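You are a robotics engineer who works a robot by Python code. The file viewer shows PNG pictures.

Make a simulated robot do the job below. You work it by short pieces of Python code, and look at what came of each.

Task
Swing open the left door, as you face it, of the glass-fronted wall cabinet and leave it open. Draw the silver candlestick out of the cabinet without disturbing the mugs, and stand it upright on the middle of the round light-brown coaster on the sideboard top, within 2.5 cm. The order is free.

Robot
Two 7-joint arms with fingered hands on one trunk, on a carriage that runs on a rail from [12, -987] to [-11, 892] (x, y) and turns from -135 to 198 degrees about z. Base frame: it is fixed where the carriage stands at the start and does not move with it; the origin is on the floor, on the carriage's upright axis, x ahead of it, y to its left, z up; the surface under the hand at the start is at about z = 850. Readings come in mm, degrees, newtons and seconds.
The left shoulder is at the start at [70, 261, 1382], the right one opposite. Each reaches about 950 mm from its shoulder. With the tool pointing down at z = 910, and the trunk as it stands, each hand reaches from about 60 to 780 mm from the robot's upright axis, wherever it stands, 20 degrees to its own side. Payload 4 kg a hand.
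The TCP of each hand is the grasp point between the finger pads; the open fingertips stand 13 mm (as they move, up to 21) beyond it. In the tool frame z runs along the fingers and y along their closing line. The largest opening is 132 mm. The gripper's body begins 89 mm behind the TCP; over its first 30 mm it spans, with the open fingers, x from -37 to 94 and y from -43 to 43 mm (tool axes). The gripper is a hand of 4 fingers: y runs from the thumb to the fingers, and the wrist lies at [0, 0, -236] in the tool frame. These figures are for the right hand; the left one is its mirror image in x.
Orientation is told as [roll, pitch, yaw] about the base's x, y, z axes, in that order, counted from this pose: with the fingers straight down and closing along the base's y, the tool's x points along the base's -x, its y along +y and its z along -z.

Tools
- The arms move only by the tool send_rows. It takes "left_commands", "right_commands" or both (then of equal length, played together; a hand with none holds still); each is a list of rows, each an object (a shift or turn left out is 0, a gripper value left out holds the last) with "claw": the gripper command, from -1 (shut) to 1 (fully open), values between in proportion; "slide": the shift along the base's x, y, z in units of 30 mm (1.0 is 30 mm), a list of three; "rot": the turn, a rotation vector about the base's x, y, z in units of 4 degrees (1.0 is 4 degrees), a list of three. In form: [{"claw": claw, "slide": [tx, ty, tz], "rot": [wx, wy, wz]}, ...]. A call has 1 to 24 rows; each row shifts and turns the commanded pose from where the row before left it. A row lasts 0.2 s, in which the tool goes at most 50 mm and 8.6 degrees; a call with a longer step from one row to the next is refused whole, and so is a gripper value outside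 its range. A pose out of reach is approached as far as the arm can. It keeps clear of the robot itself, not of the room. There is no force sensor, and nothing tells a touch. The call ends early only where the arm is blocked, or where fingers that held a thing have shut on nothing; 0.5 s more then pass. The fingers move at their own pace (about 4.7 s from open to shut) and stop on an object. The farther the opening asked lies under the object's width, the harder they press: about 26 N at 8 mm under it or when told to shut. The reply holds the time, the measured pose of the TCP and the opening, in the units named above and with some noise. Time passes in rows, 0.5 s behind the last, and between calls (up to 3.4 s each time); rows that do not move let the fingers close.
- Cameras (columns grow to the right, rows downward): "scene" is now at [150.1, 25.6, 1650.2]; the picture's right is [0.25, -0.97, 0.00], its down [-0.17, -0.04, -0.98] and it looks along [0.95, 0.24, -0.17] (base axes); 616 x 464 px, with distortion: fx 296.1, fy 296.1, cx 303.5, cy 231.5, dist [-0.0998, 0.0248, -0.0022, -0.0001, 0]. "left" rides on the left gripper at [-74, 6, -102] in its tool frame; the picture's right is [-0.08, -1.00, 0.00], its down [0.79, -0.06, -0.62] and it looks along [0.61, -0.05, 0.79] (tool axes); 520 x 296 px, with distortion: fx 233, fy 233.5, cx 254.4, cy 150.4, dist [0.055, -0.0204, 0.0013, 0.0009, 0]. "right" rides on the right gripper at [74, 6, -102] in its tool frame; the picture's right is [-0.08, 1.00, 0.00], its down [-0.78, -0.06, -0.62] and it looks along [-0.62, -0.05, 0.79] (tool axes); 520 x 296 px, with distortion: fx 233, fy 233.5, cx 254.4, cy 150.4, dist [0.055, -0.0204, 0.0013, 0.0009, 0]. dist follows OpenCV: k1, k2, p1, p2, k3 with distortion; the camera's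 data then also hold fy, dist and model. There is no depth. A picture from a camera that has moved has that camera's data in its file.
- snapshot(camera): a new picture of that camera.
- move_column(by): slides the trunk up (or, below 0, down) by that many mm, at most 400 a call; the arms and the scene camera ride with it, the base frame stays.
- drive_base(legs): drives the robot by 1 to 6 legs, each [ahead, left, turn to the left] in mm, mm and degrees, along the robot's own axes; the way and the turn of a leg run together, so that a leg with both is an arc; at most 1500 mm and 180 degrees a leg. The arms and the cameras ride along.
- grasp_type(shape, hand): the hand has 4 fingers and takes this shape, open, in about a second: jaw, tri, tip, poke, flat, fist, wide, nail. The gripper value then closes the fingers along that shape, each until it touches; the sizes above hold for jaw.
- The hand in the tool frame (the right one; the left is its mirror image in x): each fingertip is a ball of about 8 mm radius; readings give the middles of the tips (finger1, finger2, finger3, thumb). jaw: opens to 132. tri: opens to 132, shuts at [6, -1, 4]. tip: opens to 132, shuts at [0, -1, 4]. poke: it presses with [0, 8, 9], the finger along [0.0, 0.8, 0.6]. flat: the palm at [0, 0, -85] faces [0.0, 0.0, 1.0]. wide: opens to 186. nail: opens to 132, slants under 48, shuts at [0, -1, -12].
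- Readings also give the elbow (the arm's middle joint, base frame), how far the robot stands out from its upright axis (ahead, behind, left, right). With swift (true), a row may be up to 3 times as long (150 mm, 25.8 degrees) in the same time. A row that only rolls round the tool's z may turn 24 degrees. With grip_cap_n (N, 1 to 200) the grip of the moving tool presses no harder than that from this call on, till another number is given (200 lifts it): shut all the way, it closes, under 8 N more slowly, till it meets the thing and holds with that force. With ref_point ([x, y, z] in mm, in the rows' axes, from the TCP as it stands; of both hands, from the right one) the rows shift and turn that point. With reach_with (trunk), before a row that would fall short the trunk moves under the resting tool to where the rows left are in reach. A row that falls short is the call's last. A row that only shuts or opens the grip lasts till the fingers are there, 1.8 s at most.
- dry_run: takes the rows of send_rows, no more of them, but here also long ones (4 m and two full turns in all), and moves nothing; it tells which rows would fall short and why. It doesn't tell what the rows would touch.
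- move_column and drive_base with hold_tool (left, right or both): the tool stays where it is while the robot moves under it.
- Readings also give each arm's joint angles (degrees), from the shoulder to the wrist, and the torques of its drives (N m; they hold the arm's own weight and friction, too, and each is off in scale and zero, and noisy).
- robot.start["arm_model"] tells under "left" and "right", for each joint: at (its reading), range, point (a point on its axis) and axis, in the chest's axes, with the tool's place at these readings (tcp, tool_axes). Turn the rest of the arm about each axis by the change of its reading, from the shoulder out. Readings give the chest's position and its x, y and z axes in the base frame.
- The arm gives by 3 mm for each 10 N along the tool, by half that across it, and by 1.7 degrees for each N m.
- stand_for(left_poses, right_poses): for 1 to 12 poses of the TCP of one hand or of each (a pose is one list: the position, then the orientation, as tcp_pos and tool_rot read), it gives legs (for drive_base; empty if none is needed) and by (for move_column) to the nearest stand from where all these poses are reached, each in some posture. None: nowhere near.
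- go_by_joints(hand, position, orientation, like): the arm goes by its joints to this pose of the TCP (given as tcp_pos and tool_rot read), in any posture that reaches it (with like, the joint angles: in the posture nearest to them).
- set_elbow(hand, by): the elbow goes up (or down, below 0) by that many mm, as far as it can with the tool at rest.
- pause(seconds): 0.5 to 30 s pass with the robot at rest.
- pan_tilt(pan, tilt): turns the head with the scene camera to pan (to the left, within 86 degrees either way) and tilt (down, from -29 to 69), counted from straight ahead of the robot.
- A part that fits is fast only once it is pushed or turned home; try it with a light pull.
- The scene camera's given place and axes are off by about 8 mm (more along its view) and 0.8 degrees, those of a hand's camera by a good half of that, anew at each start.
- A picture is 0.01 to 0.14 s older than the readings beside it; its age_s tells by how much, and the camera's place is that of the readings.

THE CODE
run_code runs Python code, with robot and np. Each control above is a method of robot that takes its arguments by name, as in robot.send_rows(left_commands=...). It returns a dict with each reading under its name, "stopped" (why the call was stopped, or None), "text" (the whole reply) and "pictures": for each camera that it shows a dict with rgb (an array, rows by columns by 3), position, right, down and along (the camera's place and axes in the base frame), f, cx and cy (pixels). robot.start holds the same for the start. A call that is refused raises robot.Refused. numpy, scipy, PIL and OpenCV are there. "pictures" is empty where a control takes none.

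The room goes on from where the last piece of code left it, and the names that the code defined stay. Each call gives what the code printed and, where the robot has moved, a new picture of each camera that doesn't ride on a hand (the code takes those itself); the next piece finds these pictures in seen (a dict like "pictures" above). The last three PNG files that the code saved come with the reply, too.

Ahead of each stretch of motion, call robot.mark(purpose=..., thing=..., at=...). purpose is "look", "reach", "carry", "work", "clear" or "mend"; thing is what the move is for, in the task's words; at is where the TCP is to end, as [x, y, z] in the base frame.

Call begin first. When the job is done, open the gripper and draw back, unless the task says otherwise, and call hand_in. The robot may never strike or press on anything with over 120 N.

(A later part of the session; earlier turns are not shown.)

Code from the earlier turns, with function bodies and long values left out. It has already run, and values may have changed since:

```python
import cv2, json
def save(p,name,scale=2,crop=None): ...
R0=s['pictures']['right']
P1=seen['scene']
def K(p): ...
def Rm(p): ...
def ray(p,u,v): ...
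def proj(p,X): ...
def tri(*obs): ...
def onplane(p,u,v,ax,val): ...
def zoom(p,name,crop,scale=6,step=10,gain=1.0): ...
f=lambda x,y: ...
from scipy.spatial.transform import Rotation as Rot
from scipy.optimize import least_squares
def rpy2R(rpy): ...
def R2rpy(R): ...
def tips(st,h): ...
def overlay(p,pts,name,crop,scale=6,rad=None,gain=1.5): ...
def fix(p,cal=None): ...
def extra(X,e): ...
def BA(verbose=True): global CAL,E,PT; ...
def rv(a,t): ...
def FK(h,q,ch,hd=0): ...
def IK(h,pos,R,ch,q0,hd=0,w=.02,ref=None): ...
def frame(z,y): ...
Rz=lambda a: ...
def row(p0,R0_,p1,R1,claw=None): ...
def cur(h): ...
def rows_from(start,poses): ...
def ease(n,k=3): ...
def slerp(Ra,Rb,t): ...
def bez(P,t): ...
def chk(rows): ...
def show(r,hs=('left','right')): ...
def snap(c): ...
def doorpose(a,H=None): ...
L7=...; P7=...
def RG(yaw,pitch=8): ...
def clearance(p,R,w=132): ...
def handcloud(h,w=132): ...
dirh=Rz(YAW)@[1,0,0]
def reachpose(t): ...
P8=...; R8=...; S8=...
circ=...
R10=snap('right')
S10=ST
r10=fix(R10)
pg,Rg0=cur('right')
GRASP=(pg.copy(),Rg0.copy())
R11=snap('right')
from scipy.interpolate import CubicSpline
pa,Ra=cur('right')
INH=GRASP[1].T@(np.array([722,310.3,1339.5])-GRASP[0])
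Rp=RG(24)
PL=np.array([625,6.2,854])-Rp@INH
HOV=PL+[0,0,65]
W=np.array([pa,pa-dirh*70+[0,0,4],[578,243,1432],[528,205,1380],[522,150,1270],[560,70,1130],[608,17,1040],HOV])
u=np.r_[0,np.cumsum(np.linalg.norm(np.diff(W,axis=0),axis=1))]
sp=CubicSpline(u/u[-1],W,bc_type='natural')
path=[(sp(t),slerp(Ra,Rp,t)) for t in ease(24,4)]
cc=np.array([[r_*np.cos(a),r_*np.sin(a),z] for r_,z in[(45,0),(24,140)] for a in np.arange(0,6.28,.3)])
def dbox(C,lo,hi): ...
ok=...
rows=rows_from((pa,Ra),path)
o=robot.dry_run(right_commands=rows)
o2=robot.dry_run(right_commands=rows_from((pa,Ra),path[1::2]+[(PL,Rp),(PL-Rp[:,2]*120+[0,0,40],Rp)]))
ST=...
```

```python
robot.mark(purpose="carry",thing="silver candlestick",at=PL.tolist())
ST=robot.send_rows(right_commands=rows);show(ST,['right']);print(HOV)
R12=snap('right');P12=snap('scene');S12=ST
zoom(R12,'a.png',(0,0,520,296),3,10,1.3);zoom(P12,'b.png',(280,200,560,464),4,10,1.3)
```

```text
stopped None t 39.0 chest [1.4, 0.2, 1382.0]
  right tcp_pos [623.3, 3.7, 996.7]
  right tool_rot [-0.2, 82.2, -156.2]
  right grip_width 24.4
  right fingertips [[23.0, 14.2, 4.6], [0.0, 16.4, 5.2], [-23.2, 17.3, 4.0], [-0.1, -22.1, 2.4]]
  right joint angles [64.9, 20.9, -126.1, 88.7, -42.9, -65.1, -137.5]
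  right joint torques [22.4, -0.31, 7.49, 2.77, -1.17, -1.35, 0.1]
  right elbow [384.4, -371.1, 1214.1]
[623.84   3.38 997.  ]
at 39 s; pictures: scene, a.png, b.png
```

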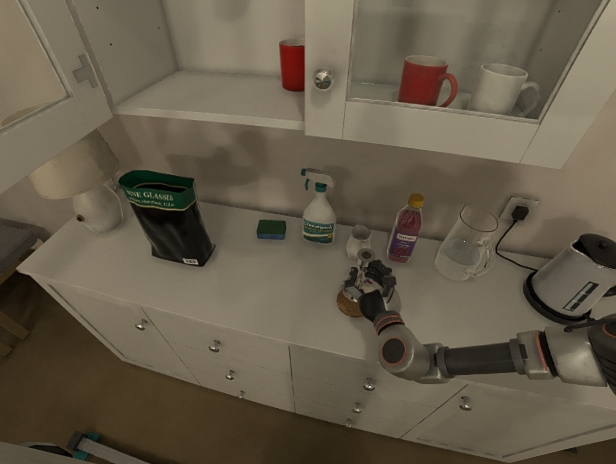

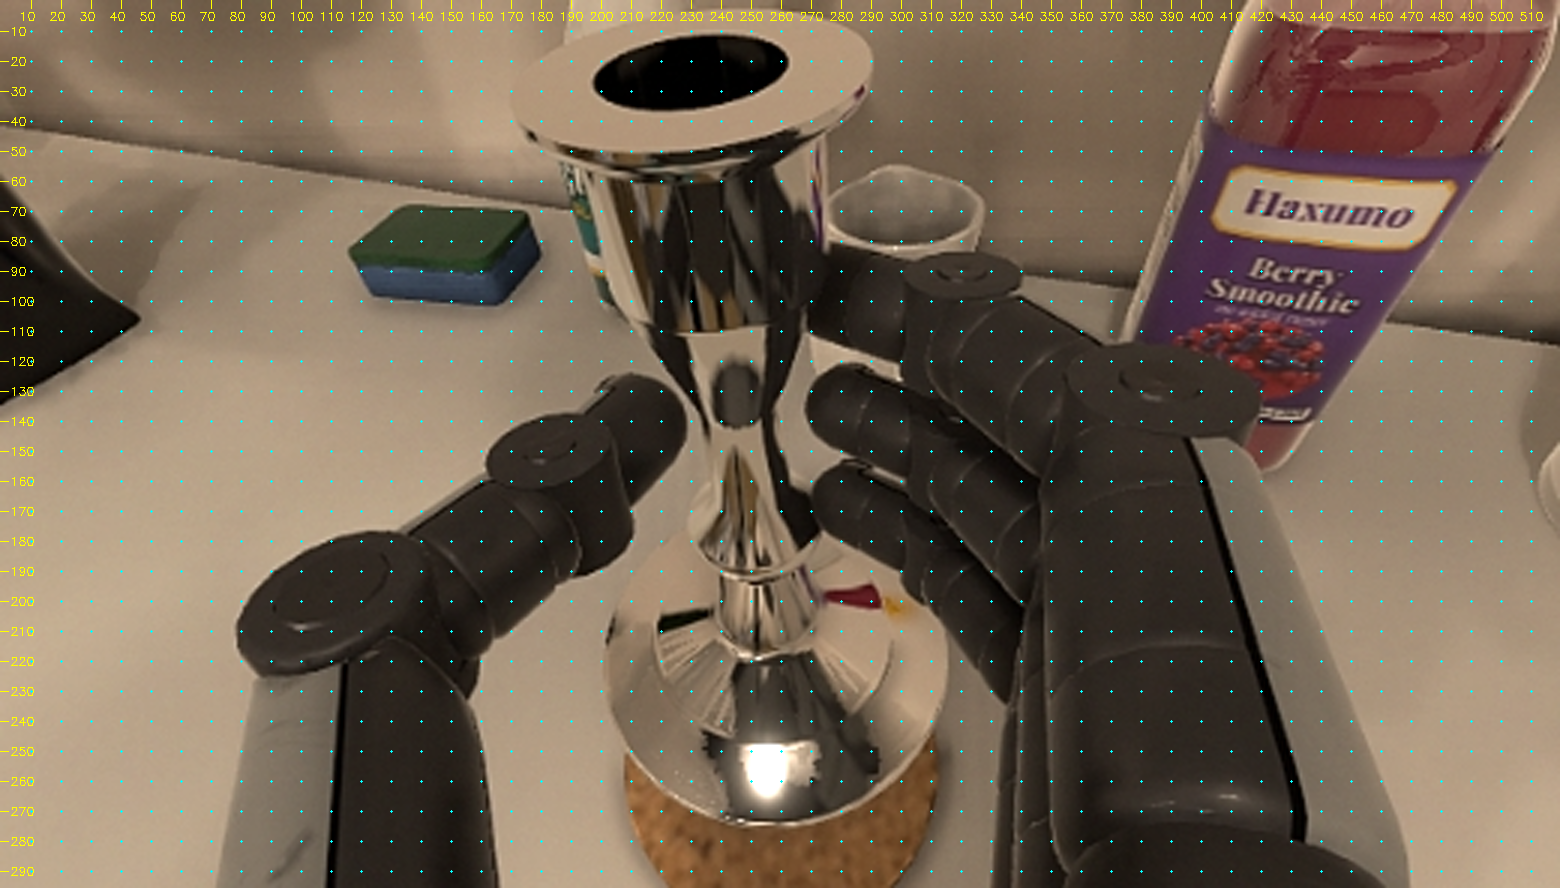

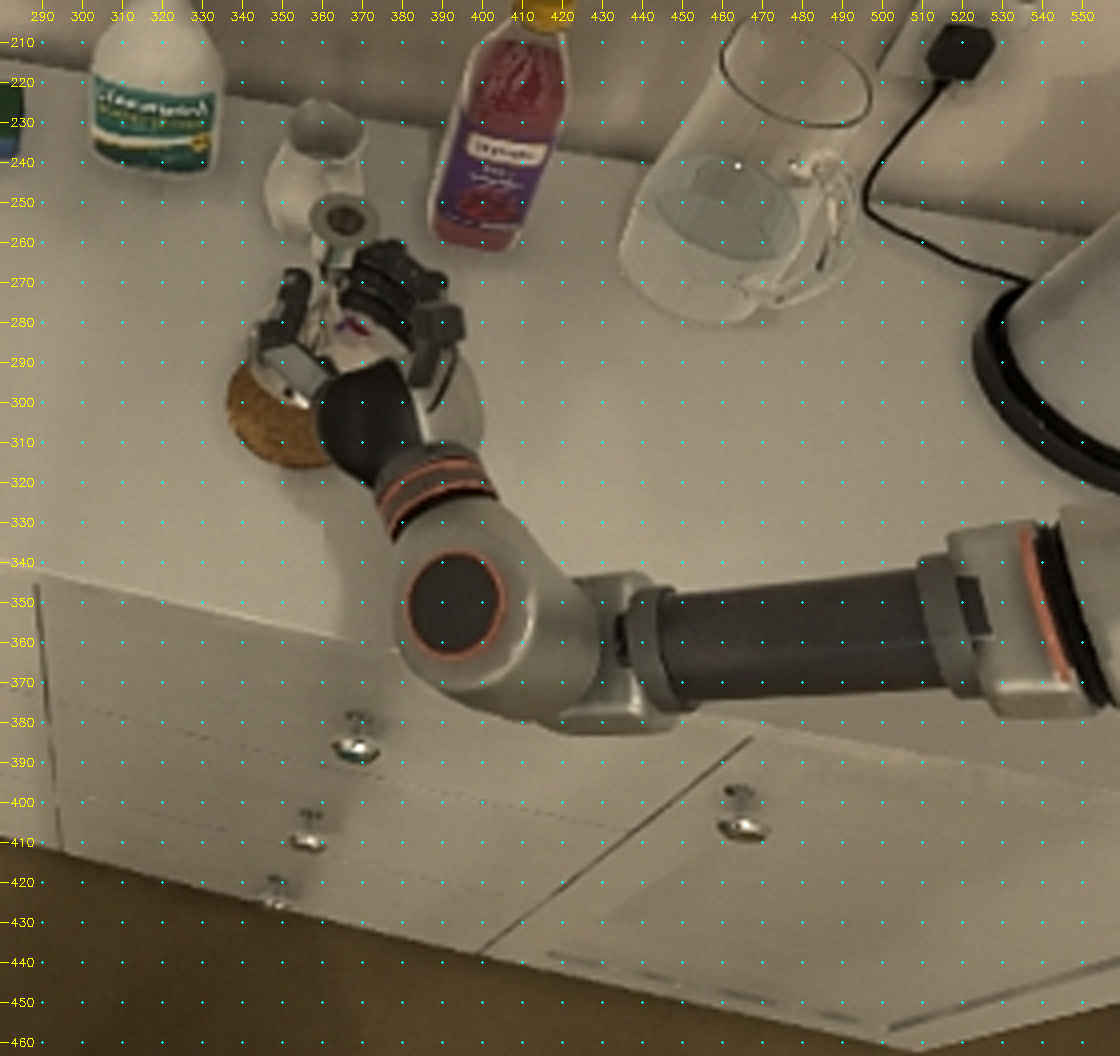

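```python
r12=fix(R12)
def edgepts(p,box,keep=None):
    im=p['rgb'].astype(np.float32);sat=(im[...,0]-im[...,2])/(im[...,0]+im[...,2]+10)
    sub=cv2.resize(cv2.GaussianBlur(sat,(0,0),.6)[box[1]:box[3],box[0]:box[2]],None,fx=4,fy=4,interpolation=cv2.INTER_CUBIC)
    th=(np.percentile(sub,25)+np.percentile(sub,90))/2
    c=max(cv2.findContours((sub>th).astype(np.uint8),0,1)[0],key=cv2.contourArea)[:,0]
    c=(c+.5)/4-.5+box[:2]
    if keep is not None:c=c[keep(c)]
    return c[::max(1,len(c)//30)]
eA=edgepts(P7,(328,278,380,324));eB=edgepts(R0,(256,20,300,66))
eC=edgepts(R12,(195,240,325,296),lambda c:(c[:,1]>258)&(c[:,1]<294)&((c[:,0]<211+np.maximum(c[:,1]-262,0)*.5)|(c[:,0]>309-np.maximum(c[:,1]-260,0)*.55)))
eD=edgepts(L7,(70,6,106,54))
V=[(fix(P7),eA),(fix(R0),eB),(r12,eC),(fix(L7),eD)]
def cres(c,V):
    out=[]
    for p,e in V:
        for u,v in e:
            o,d=ray(p,u,v);t=(c[2]-o[2])/d[2];X=o+d*t;out.append((np.linalg.norm(X[:2]-c[:2])-c[3])*p['f']/t)
    return np.array(out)
for VV in (V[:3],V):
    o=least_squares(cres,[625,6,854,50],args=(VV,),loss='soft_l1');print('coaster',o.x,np.std(o.fun))
print('bag corner',tri((r12,46.5,106.5),(fix(R8),210.5,250.5),(fix(P1),214.5,245)))
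def cfit(p,top,rim,st):
    pt,Rt=np.array(st['right_tcp_pos']),rpy2R(st['right_tool_rot'])
    def res(x):
        n=np.array([x[3],x[4],1]);n/=np.linalg.norm(n);out=list(proj(p,x[:3]+n*139)[0]-top)
        for u,v in rim:
            o,d=ray(p,u,v);X=o+d*((x[:3]-o)@n)/(d@n);out.append(np.linalg.norm(X-x[:3])-44.8)
        return out
    x=least_squares(res,list(pt+Rt@INH)+[0,0]).x;print('foot',x[:3],'tilt',np.degrees(x[3:]),'in tool',Rt.T@(x[:3]-pt));return x
cfit(r10,[229.5,19.7],[(199.3,225),(316,222),(258,277.8),(213,259),(301,259)],S10)
cfit(r12,[230,23.5],[(201.3,221),(315.7,219),(258,275),(215,257),(300,257)],S12)
def j6(q,ch):
    p,R,pts=FK('right',q,ch);q2=np.array(q,float);q2[5]+=1;a=Rot.from_matrix(FK('right',q2,ch)[1]@R.T).as_rotvec();return pts[5],a/np.linalg.norm(a)
def cyl(w,a,s_,r_):
    b=np.cross(a,[1,0,0]);b/=np.linalg.norm(b);c=np.cross(a,b);return np.array([w+a*s_+r_*(b*np.cos(t)+c*np.sin(t)) for t in np.arange(0,6.28,.25)])
w,a=j6(S8['right_joint angles'],S8['chest position']);sg=-np.sign(a[2])
overlay(fix(P8),np.r_[cyl(w,a*sg,110,38),cyl(w,a*sg,-45,38)],'a.png',(190,40,380,210),5,None,1.3)
for yw in (24,15,5):
    q,e=IK('right',PL,RG(yw),ST['chest position'],np.array(ST['right_joint angles']),w=.5);w,a=j6(q,ST['chest position'])
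    C=np.r_[cyl(w,a*sg,110,42),cyl(w,a*sg,80,45)];print(yw,q.round(),w.round(),(a*sg).round(2),C.min(0).round(),C.max(0).round(),dbox(C,[458,-900,0],[940,1000,850]))
```

```text
coaster [623.77   6.45 857.81  50.  ] 0.382966920884267
coaster [624.98   7.05 855.7   50.66] 0.4576967602603886
bag corner (array([722.8, 487.5, 854. ]), [array([-1.3, -0.5]), array([ 1.2, -0.9]), array([-0.5,  0.8])])
foot [ 721.16  310.68 1343.48] tilt [-1.87 -1.55] in tool [-73.07  -2.83  11.91]
foot [627.22   5.22 919.59] tilt [-1.48 -0.61] in tool [-75.83   0.24  14.63]
24 [  59.   17. -128.   77.  -47.  -64. -130.] [410. -92. 965.] [ 0.23 -0.73 -0.64] [ 385. -201.  862.] [ 476. -120.  948.] 19.0
15 [  56.   14. -125.   76.  -40.  -72. -136.] [398. -57. 965.] [ 0.08 -0.69 -0.71] [ 360. -164.  857.] [449. -80. 939.] 27.0
5 [  52.   10. -121.   74.  -33.  -80. -141.] [391. -17. 965.] [-0.05 -0.64 -0.76] [ 342. -120.  854.] [431. -34. 933.] 39.0
at 39 s; pictures: a.png
```

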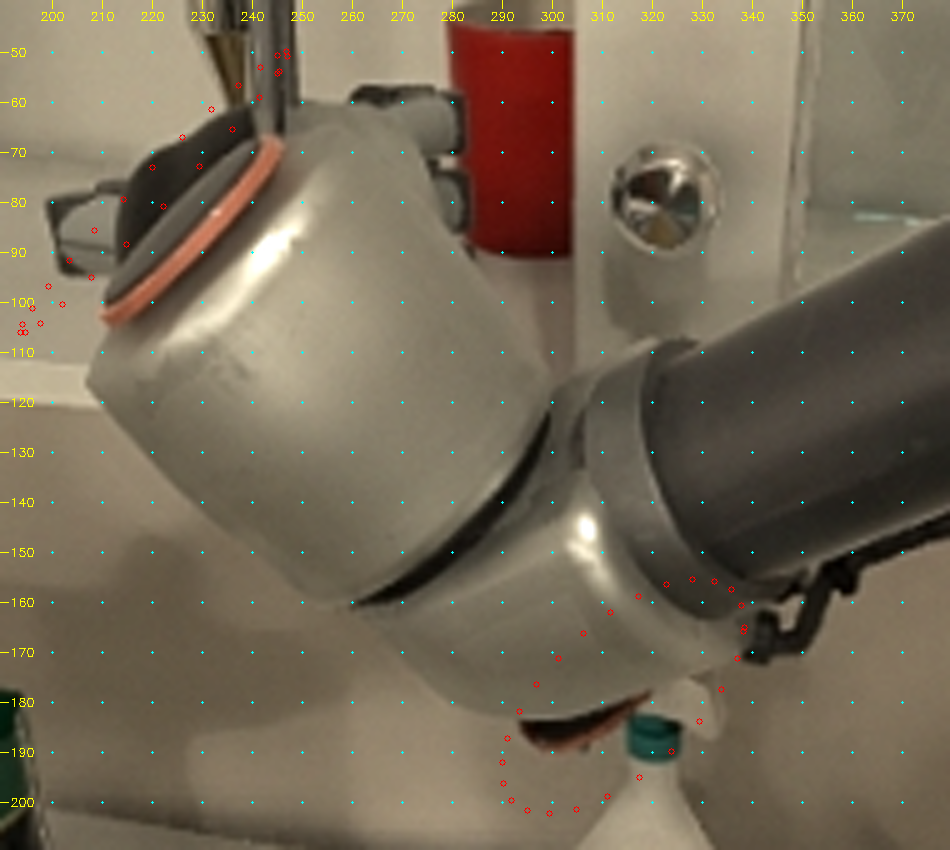

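```python
pa,Ra=cur('right');FT=Ra.T@(np.array([626.3,6,918])-pa)
Rp=RG(17,8.3);tgt=np.array([624.3,6.7,856.5]);f0=pa+Ra@FT
path=[]
for t in [.1,.28,.48,.66,.8,.89,.945,.975,1]:
    k=min(1,t/.85);R=slerp(Ra,Rp,k);ft=f0+(tgt-f0)*np.array([k,k,t]);path.append((ft-R@FT,R))
rows=rows_from((pa,Ra),path);o=robot.dry_run(right_commands=rows);print(chk(rows),o['text'])
if 'every row' in o['text']:
    robot.mark(purpose="carry",thing="silver candlestick",at=path[-1][0].tolist())
    ST=robot.send_rows(right_commands=rows);show(ST,['right']);print(path[-1][0])
    R13=snap('right');P13=snap('scene');L13=snap('left');S13=ST
    zoom(R13,'a.png',(130,0,390,296),4,10,1.3);zoom(L13,'b.png',(55,0,145,80),12,10,1.8)
```

```text
(9, np.float64(12.3), np.float64(1.7)) every row is in reach
right fingertips at the last pose, as now bent (base frame): [[634.0, -8.0, 958.0], [632.0, -11.0, 935.0], [628.0, -12.0, 912.0], [618.0, 26.0, 935.0]]
stopped None t 41.1 chest [0.3, -0.9, 1382.7]
  right tcp_pos [621.1, 3.7, 936.9]
  right tool_rot [-0.5, 81.7, -163.5]
  right grip_width 24.4
  right fingertips [[23.0, 14.2, 4.6], [0.0, 16.4, 5.2], [-23.2, 17.3, 4.0], [-0.1, -22.1, 2.4]]
  right joint angles [56.8, 15.2, -124.9, 77.9, -41.0, -69.8, -136.1]
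  right joint torques [19.13, -1.63, 5.75, 2.81, -0.95, -0.95, 0.09]
  right elbow [369.8, -335.9, 1165.9]
[621.69   5.02 935.23]
at 41 s; pictures: scene, a.png, b.png
```

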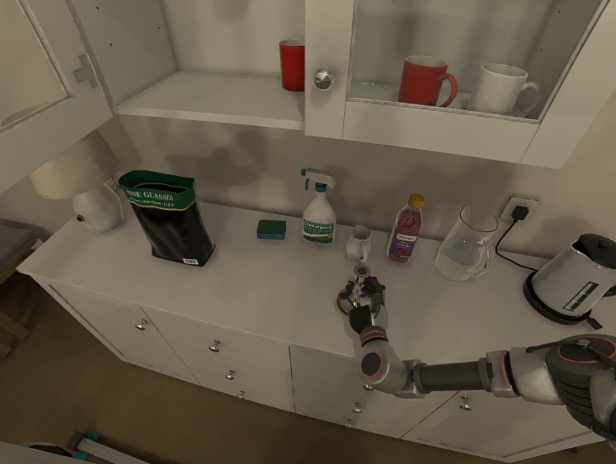

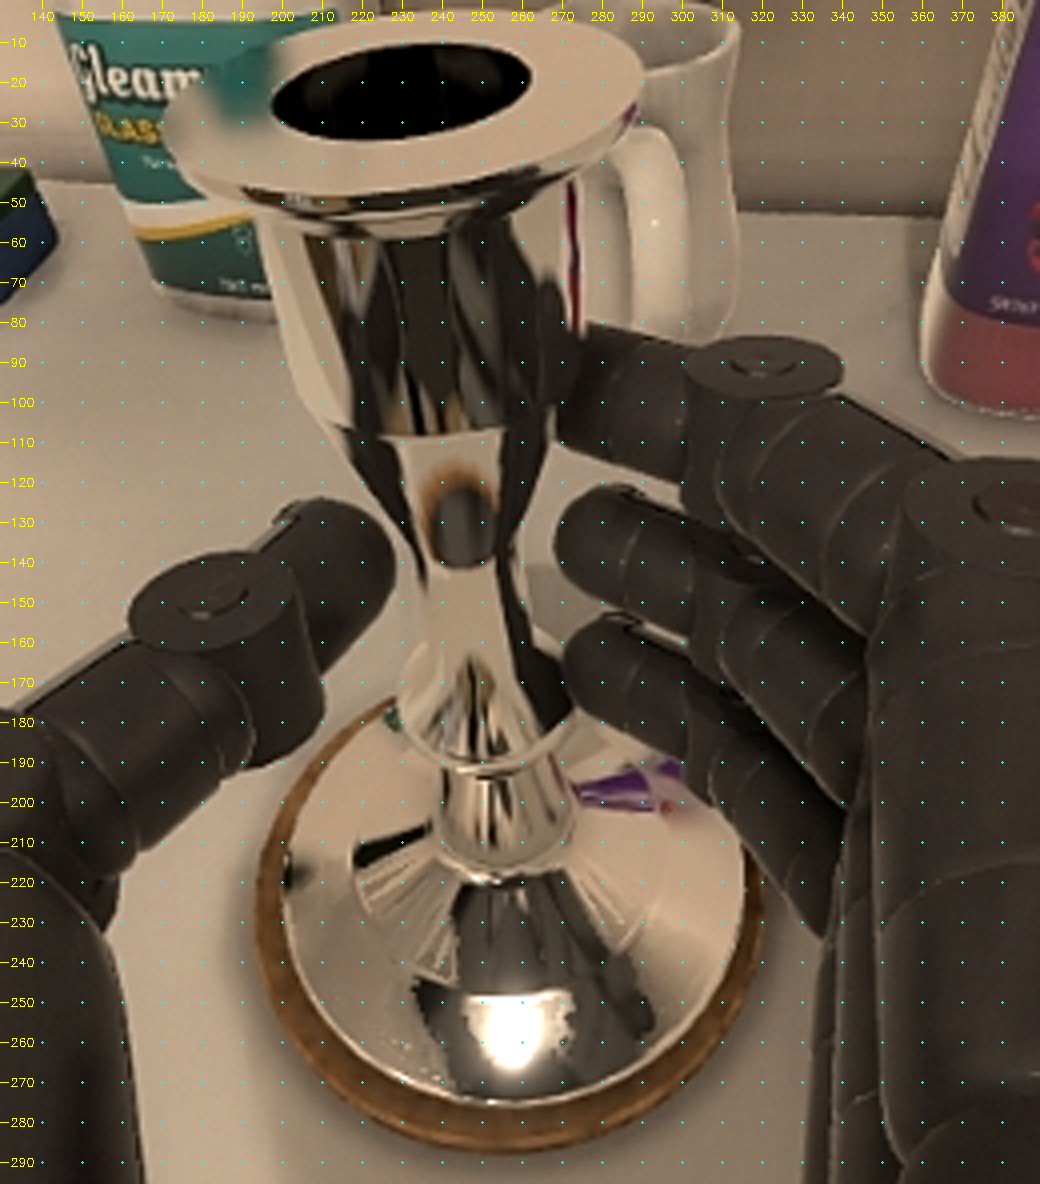

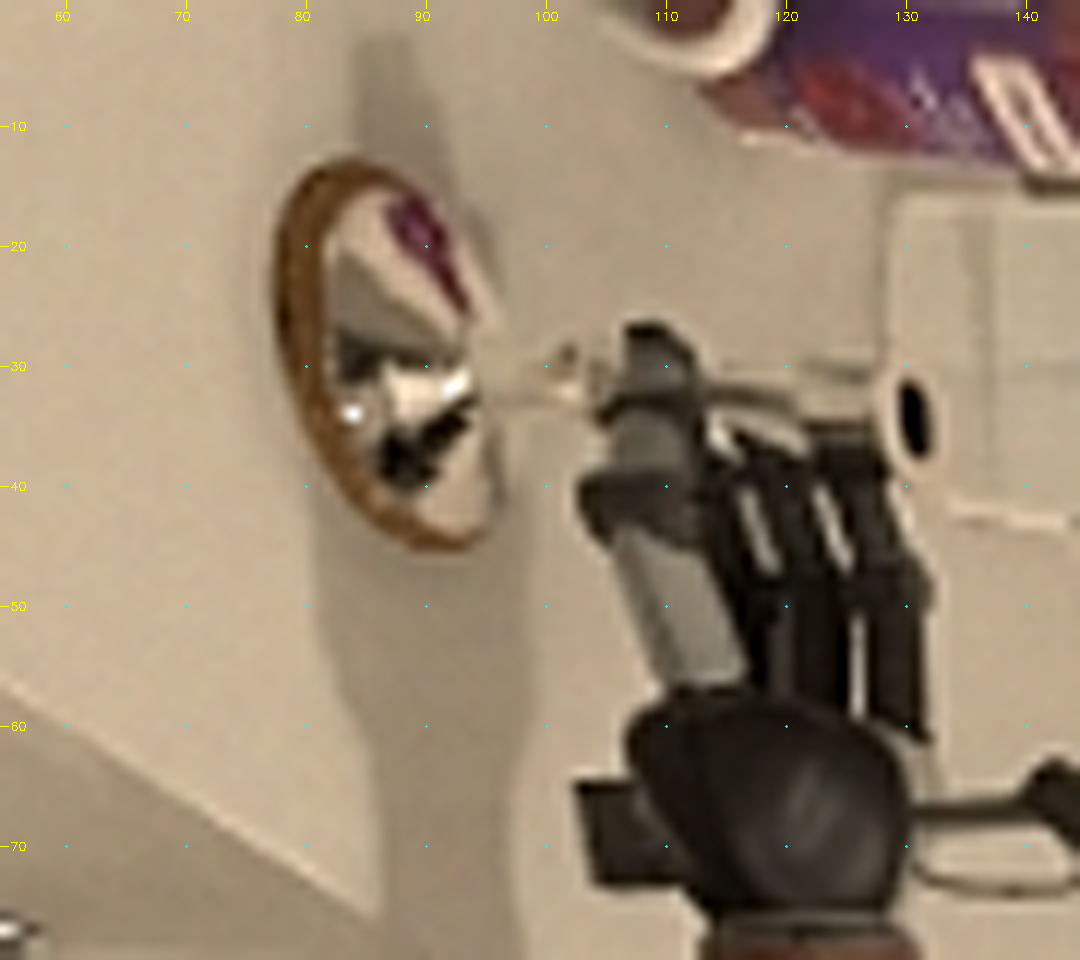

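```python
pa,Ra=cur('right');pend=pa-Ra[:,2]*135+[0,-15,55]
path=[(bez([pa,pa-Ra[:,2]*90,pend],t),Ra) for t in ease(7,3)]
rows=rows_from((pa,Ra),path);o=robot.dry_run(right_commands=rows);print(chk(rows),o['text'])
if 'every row' in o['text']:
    robot.mark(purpose="clear",thing="silver candlestick",at=pend.tolist())
    ST=robot.send_rows(right_commands=[{'claw':0.05}]);print(ST['right_grip_width'])
    if ST['right_grip_width']>55:
        ST=robot.send_rows(right_commands=rows);show(ST)
    R14=snap('right');P14=snap('scene');L14=snap('left')
    save(R14,'a.png',2.5);save(L14,'b.png',2);zoom(P14,'c.png',(310,240,410,340),8,10,1.3)
```

```text
(7, np.float64(32.8), np.float64(0.0)) every row is in reach
right fingertips at the last pose, as now bent (base frame): [[506.0, -62.0, 1032.0], [504.0, -65.0, 1010.0], [501.0, -66.0, 987.0], [491.0, -28.0, 1010.0]]
67.5
stopped None t 44.4 chest [-0.2, -1.0, 1383.1]
  left tcp_pos [151.2, 691.2, 1431.6]
  left tool_rot [-90.0, 0.1, 45.3]
  left grip_width 66.3
  left fingertips [[-23.6, 40.8, 6.0], [0.0, 40.5, 5.9], [23.5, 41.1, 5.1], [0.2, -42.9, 3.6]]
  left joint angles [123.6, 127.9, -84.9, 68.2, -24.8, 110.0, -68.3]
  left joint torques [-7.29, -9.25, 7.63, 3.88, 0.56, -0.46, -0.09]
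  left elbow [-102.5, 574.1, 1274.1]
  right tcp_pos [494.7, -51.0, 1011.3]
  right tool_rot [-0.5, 81.6, -163.3]
  right grip_width 68.0
  right fingertips [[23.1, 42.1, 4.8], [0.3, 42.0, 5.0], [-22.8, 42.3, 5.4], [0.0, -43.5, 2.9]]
  right joint angles [56.8, 28.4, -128.0, 110.4, -46.4, -87.2, -149.5]
  right joint torques [14.27, 0.45, 4.06, 4.5, -1.13, -0.47, 0.17]
  right elbow [342.1, -417.6, 1182.1]
at 44 s; pictures: scene, a.png, b.png, c.png
```

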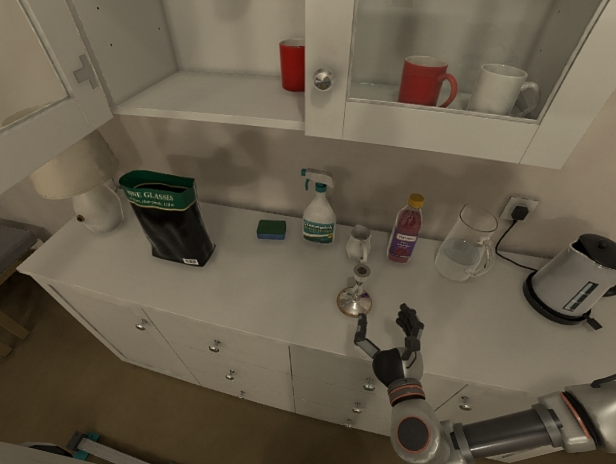

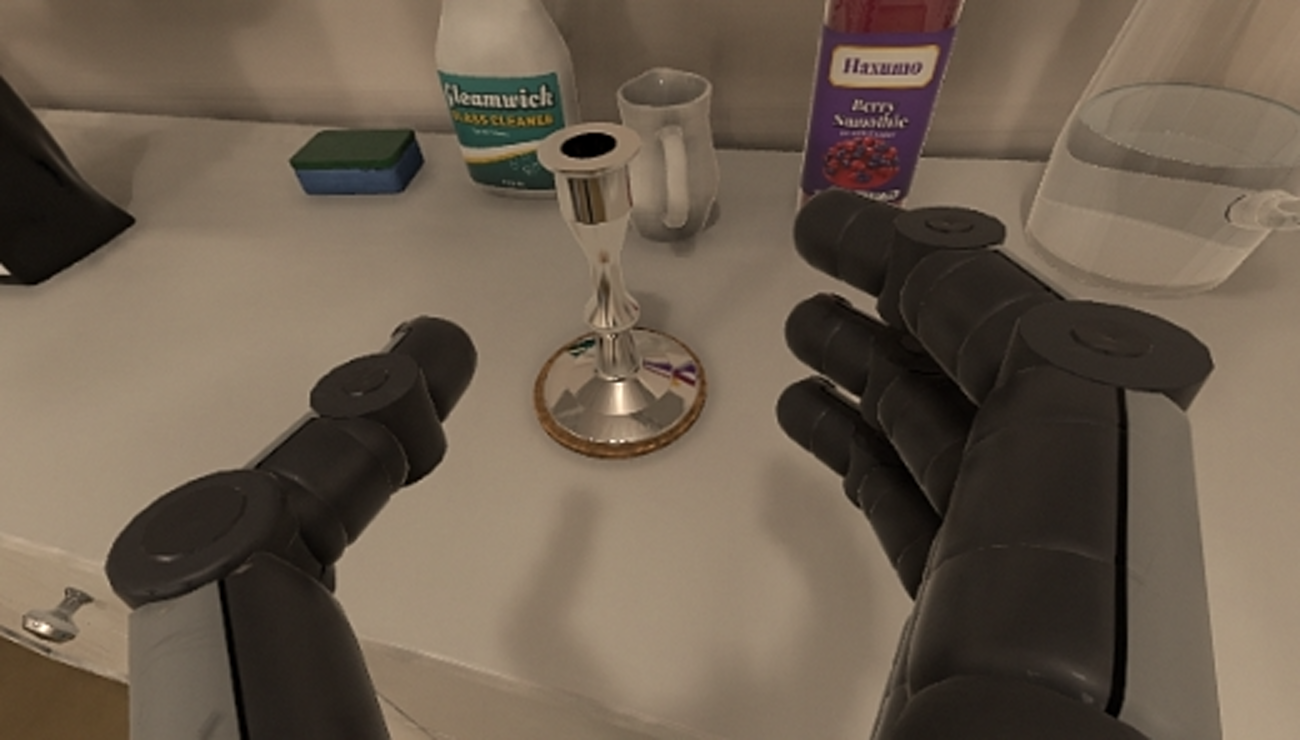

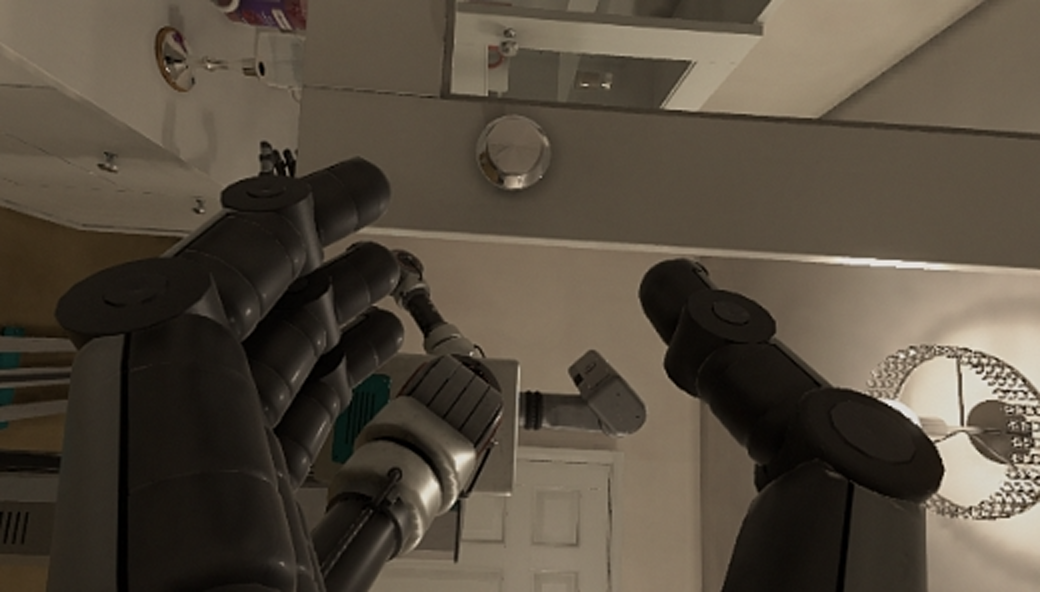

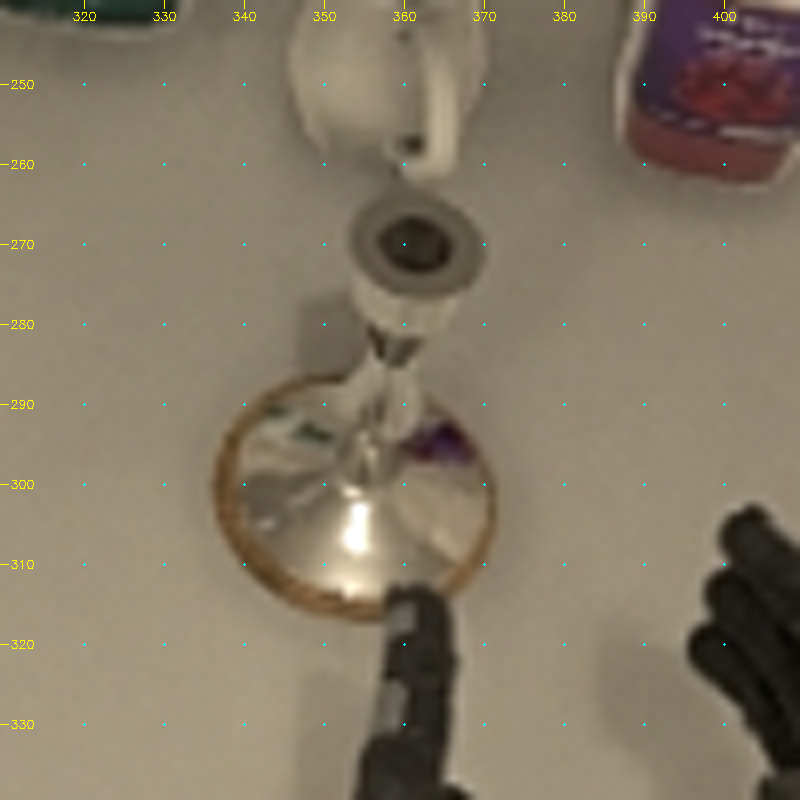

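Request:
hand_in()

```text
Handed in.
```

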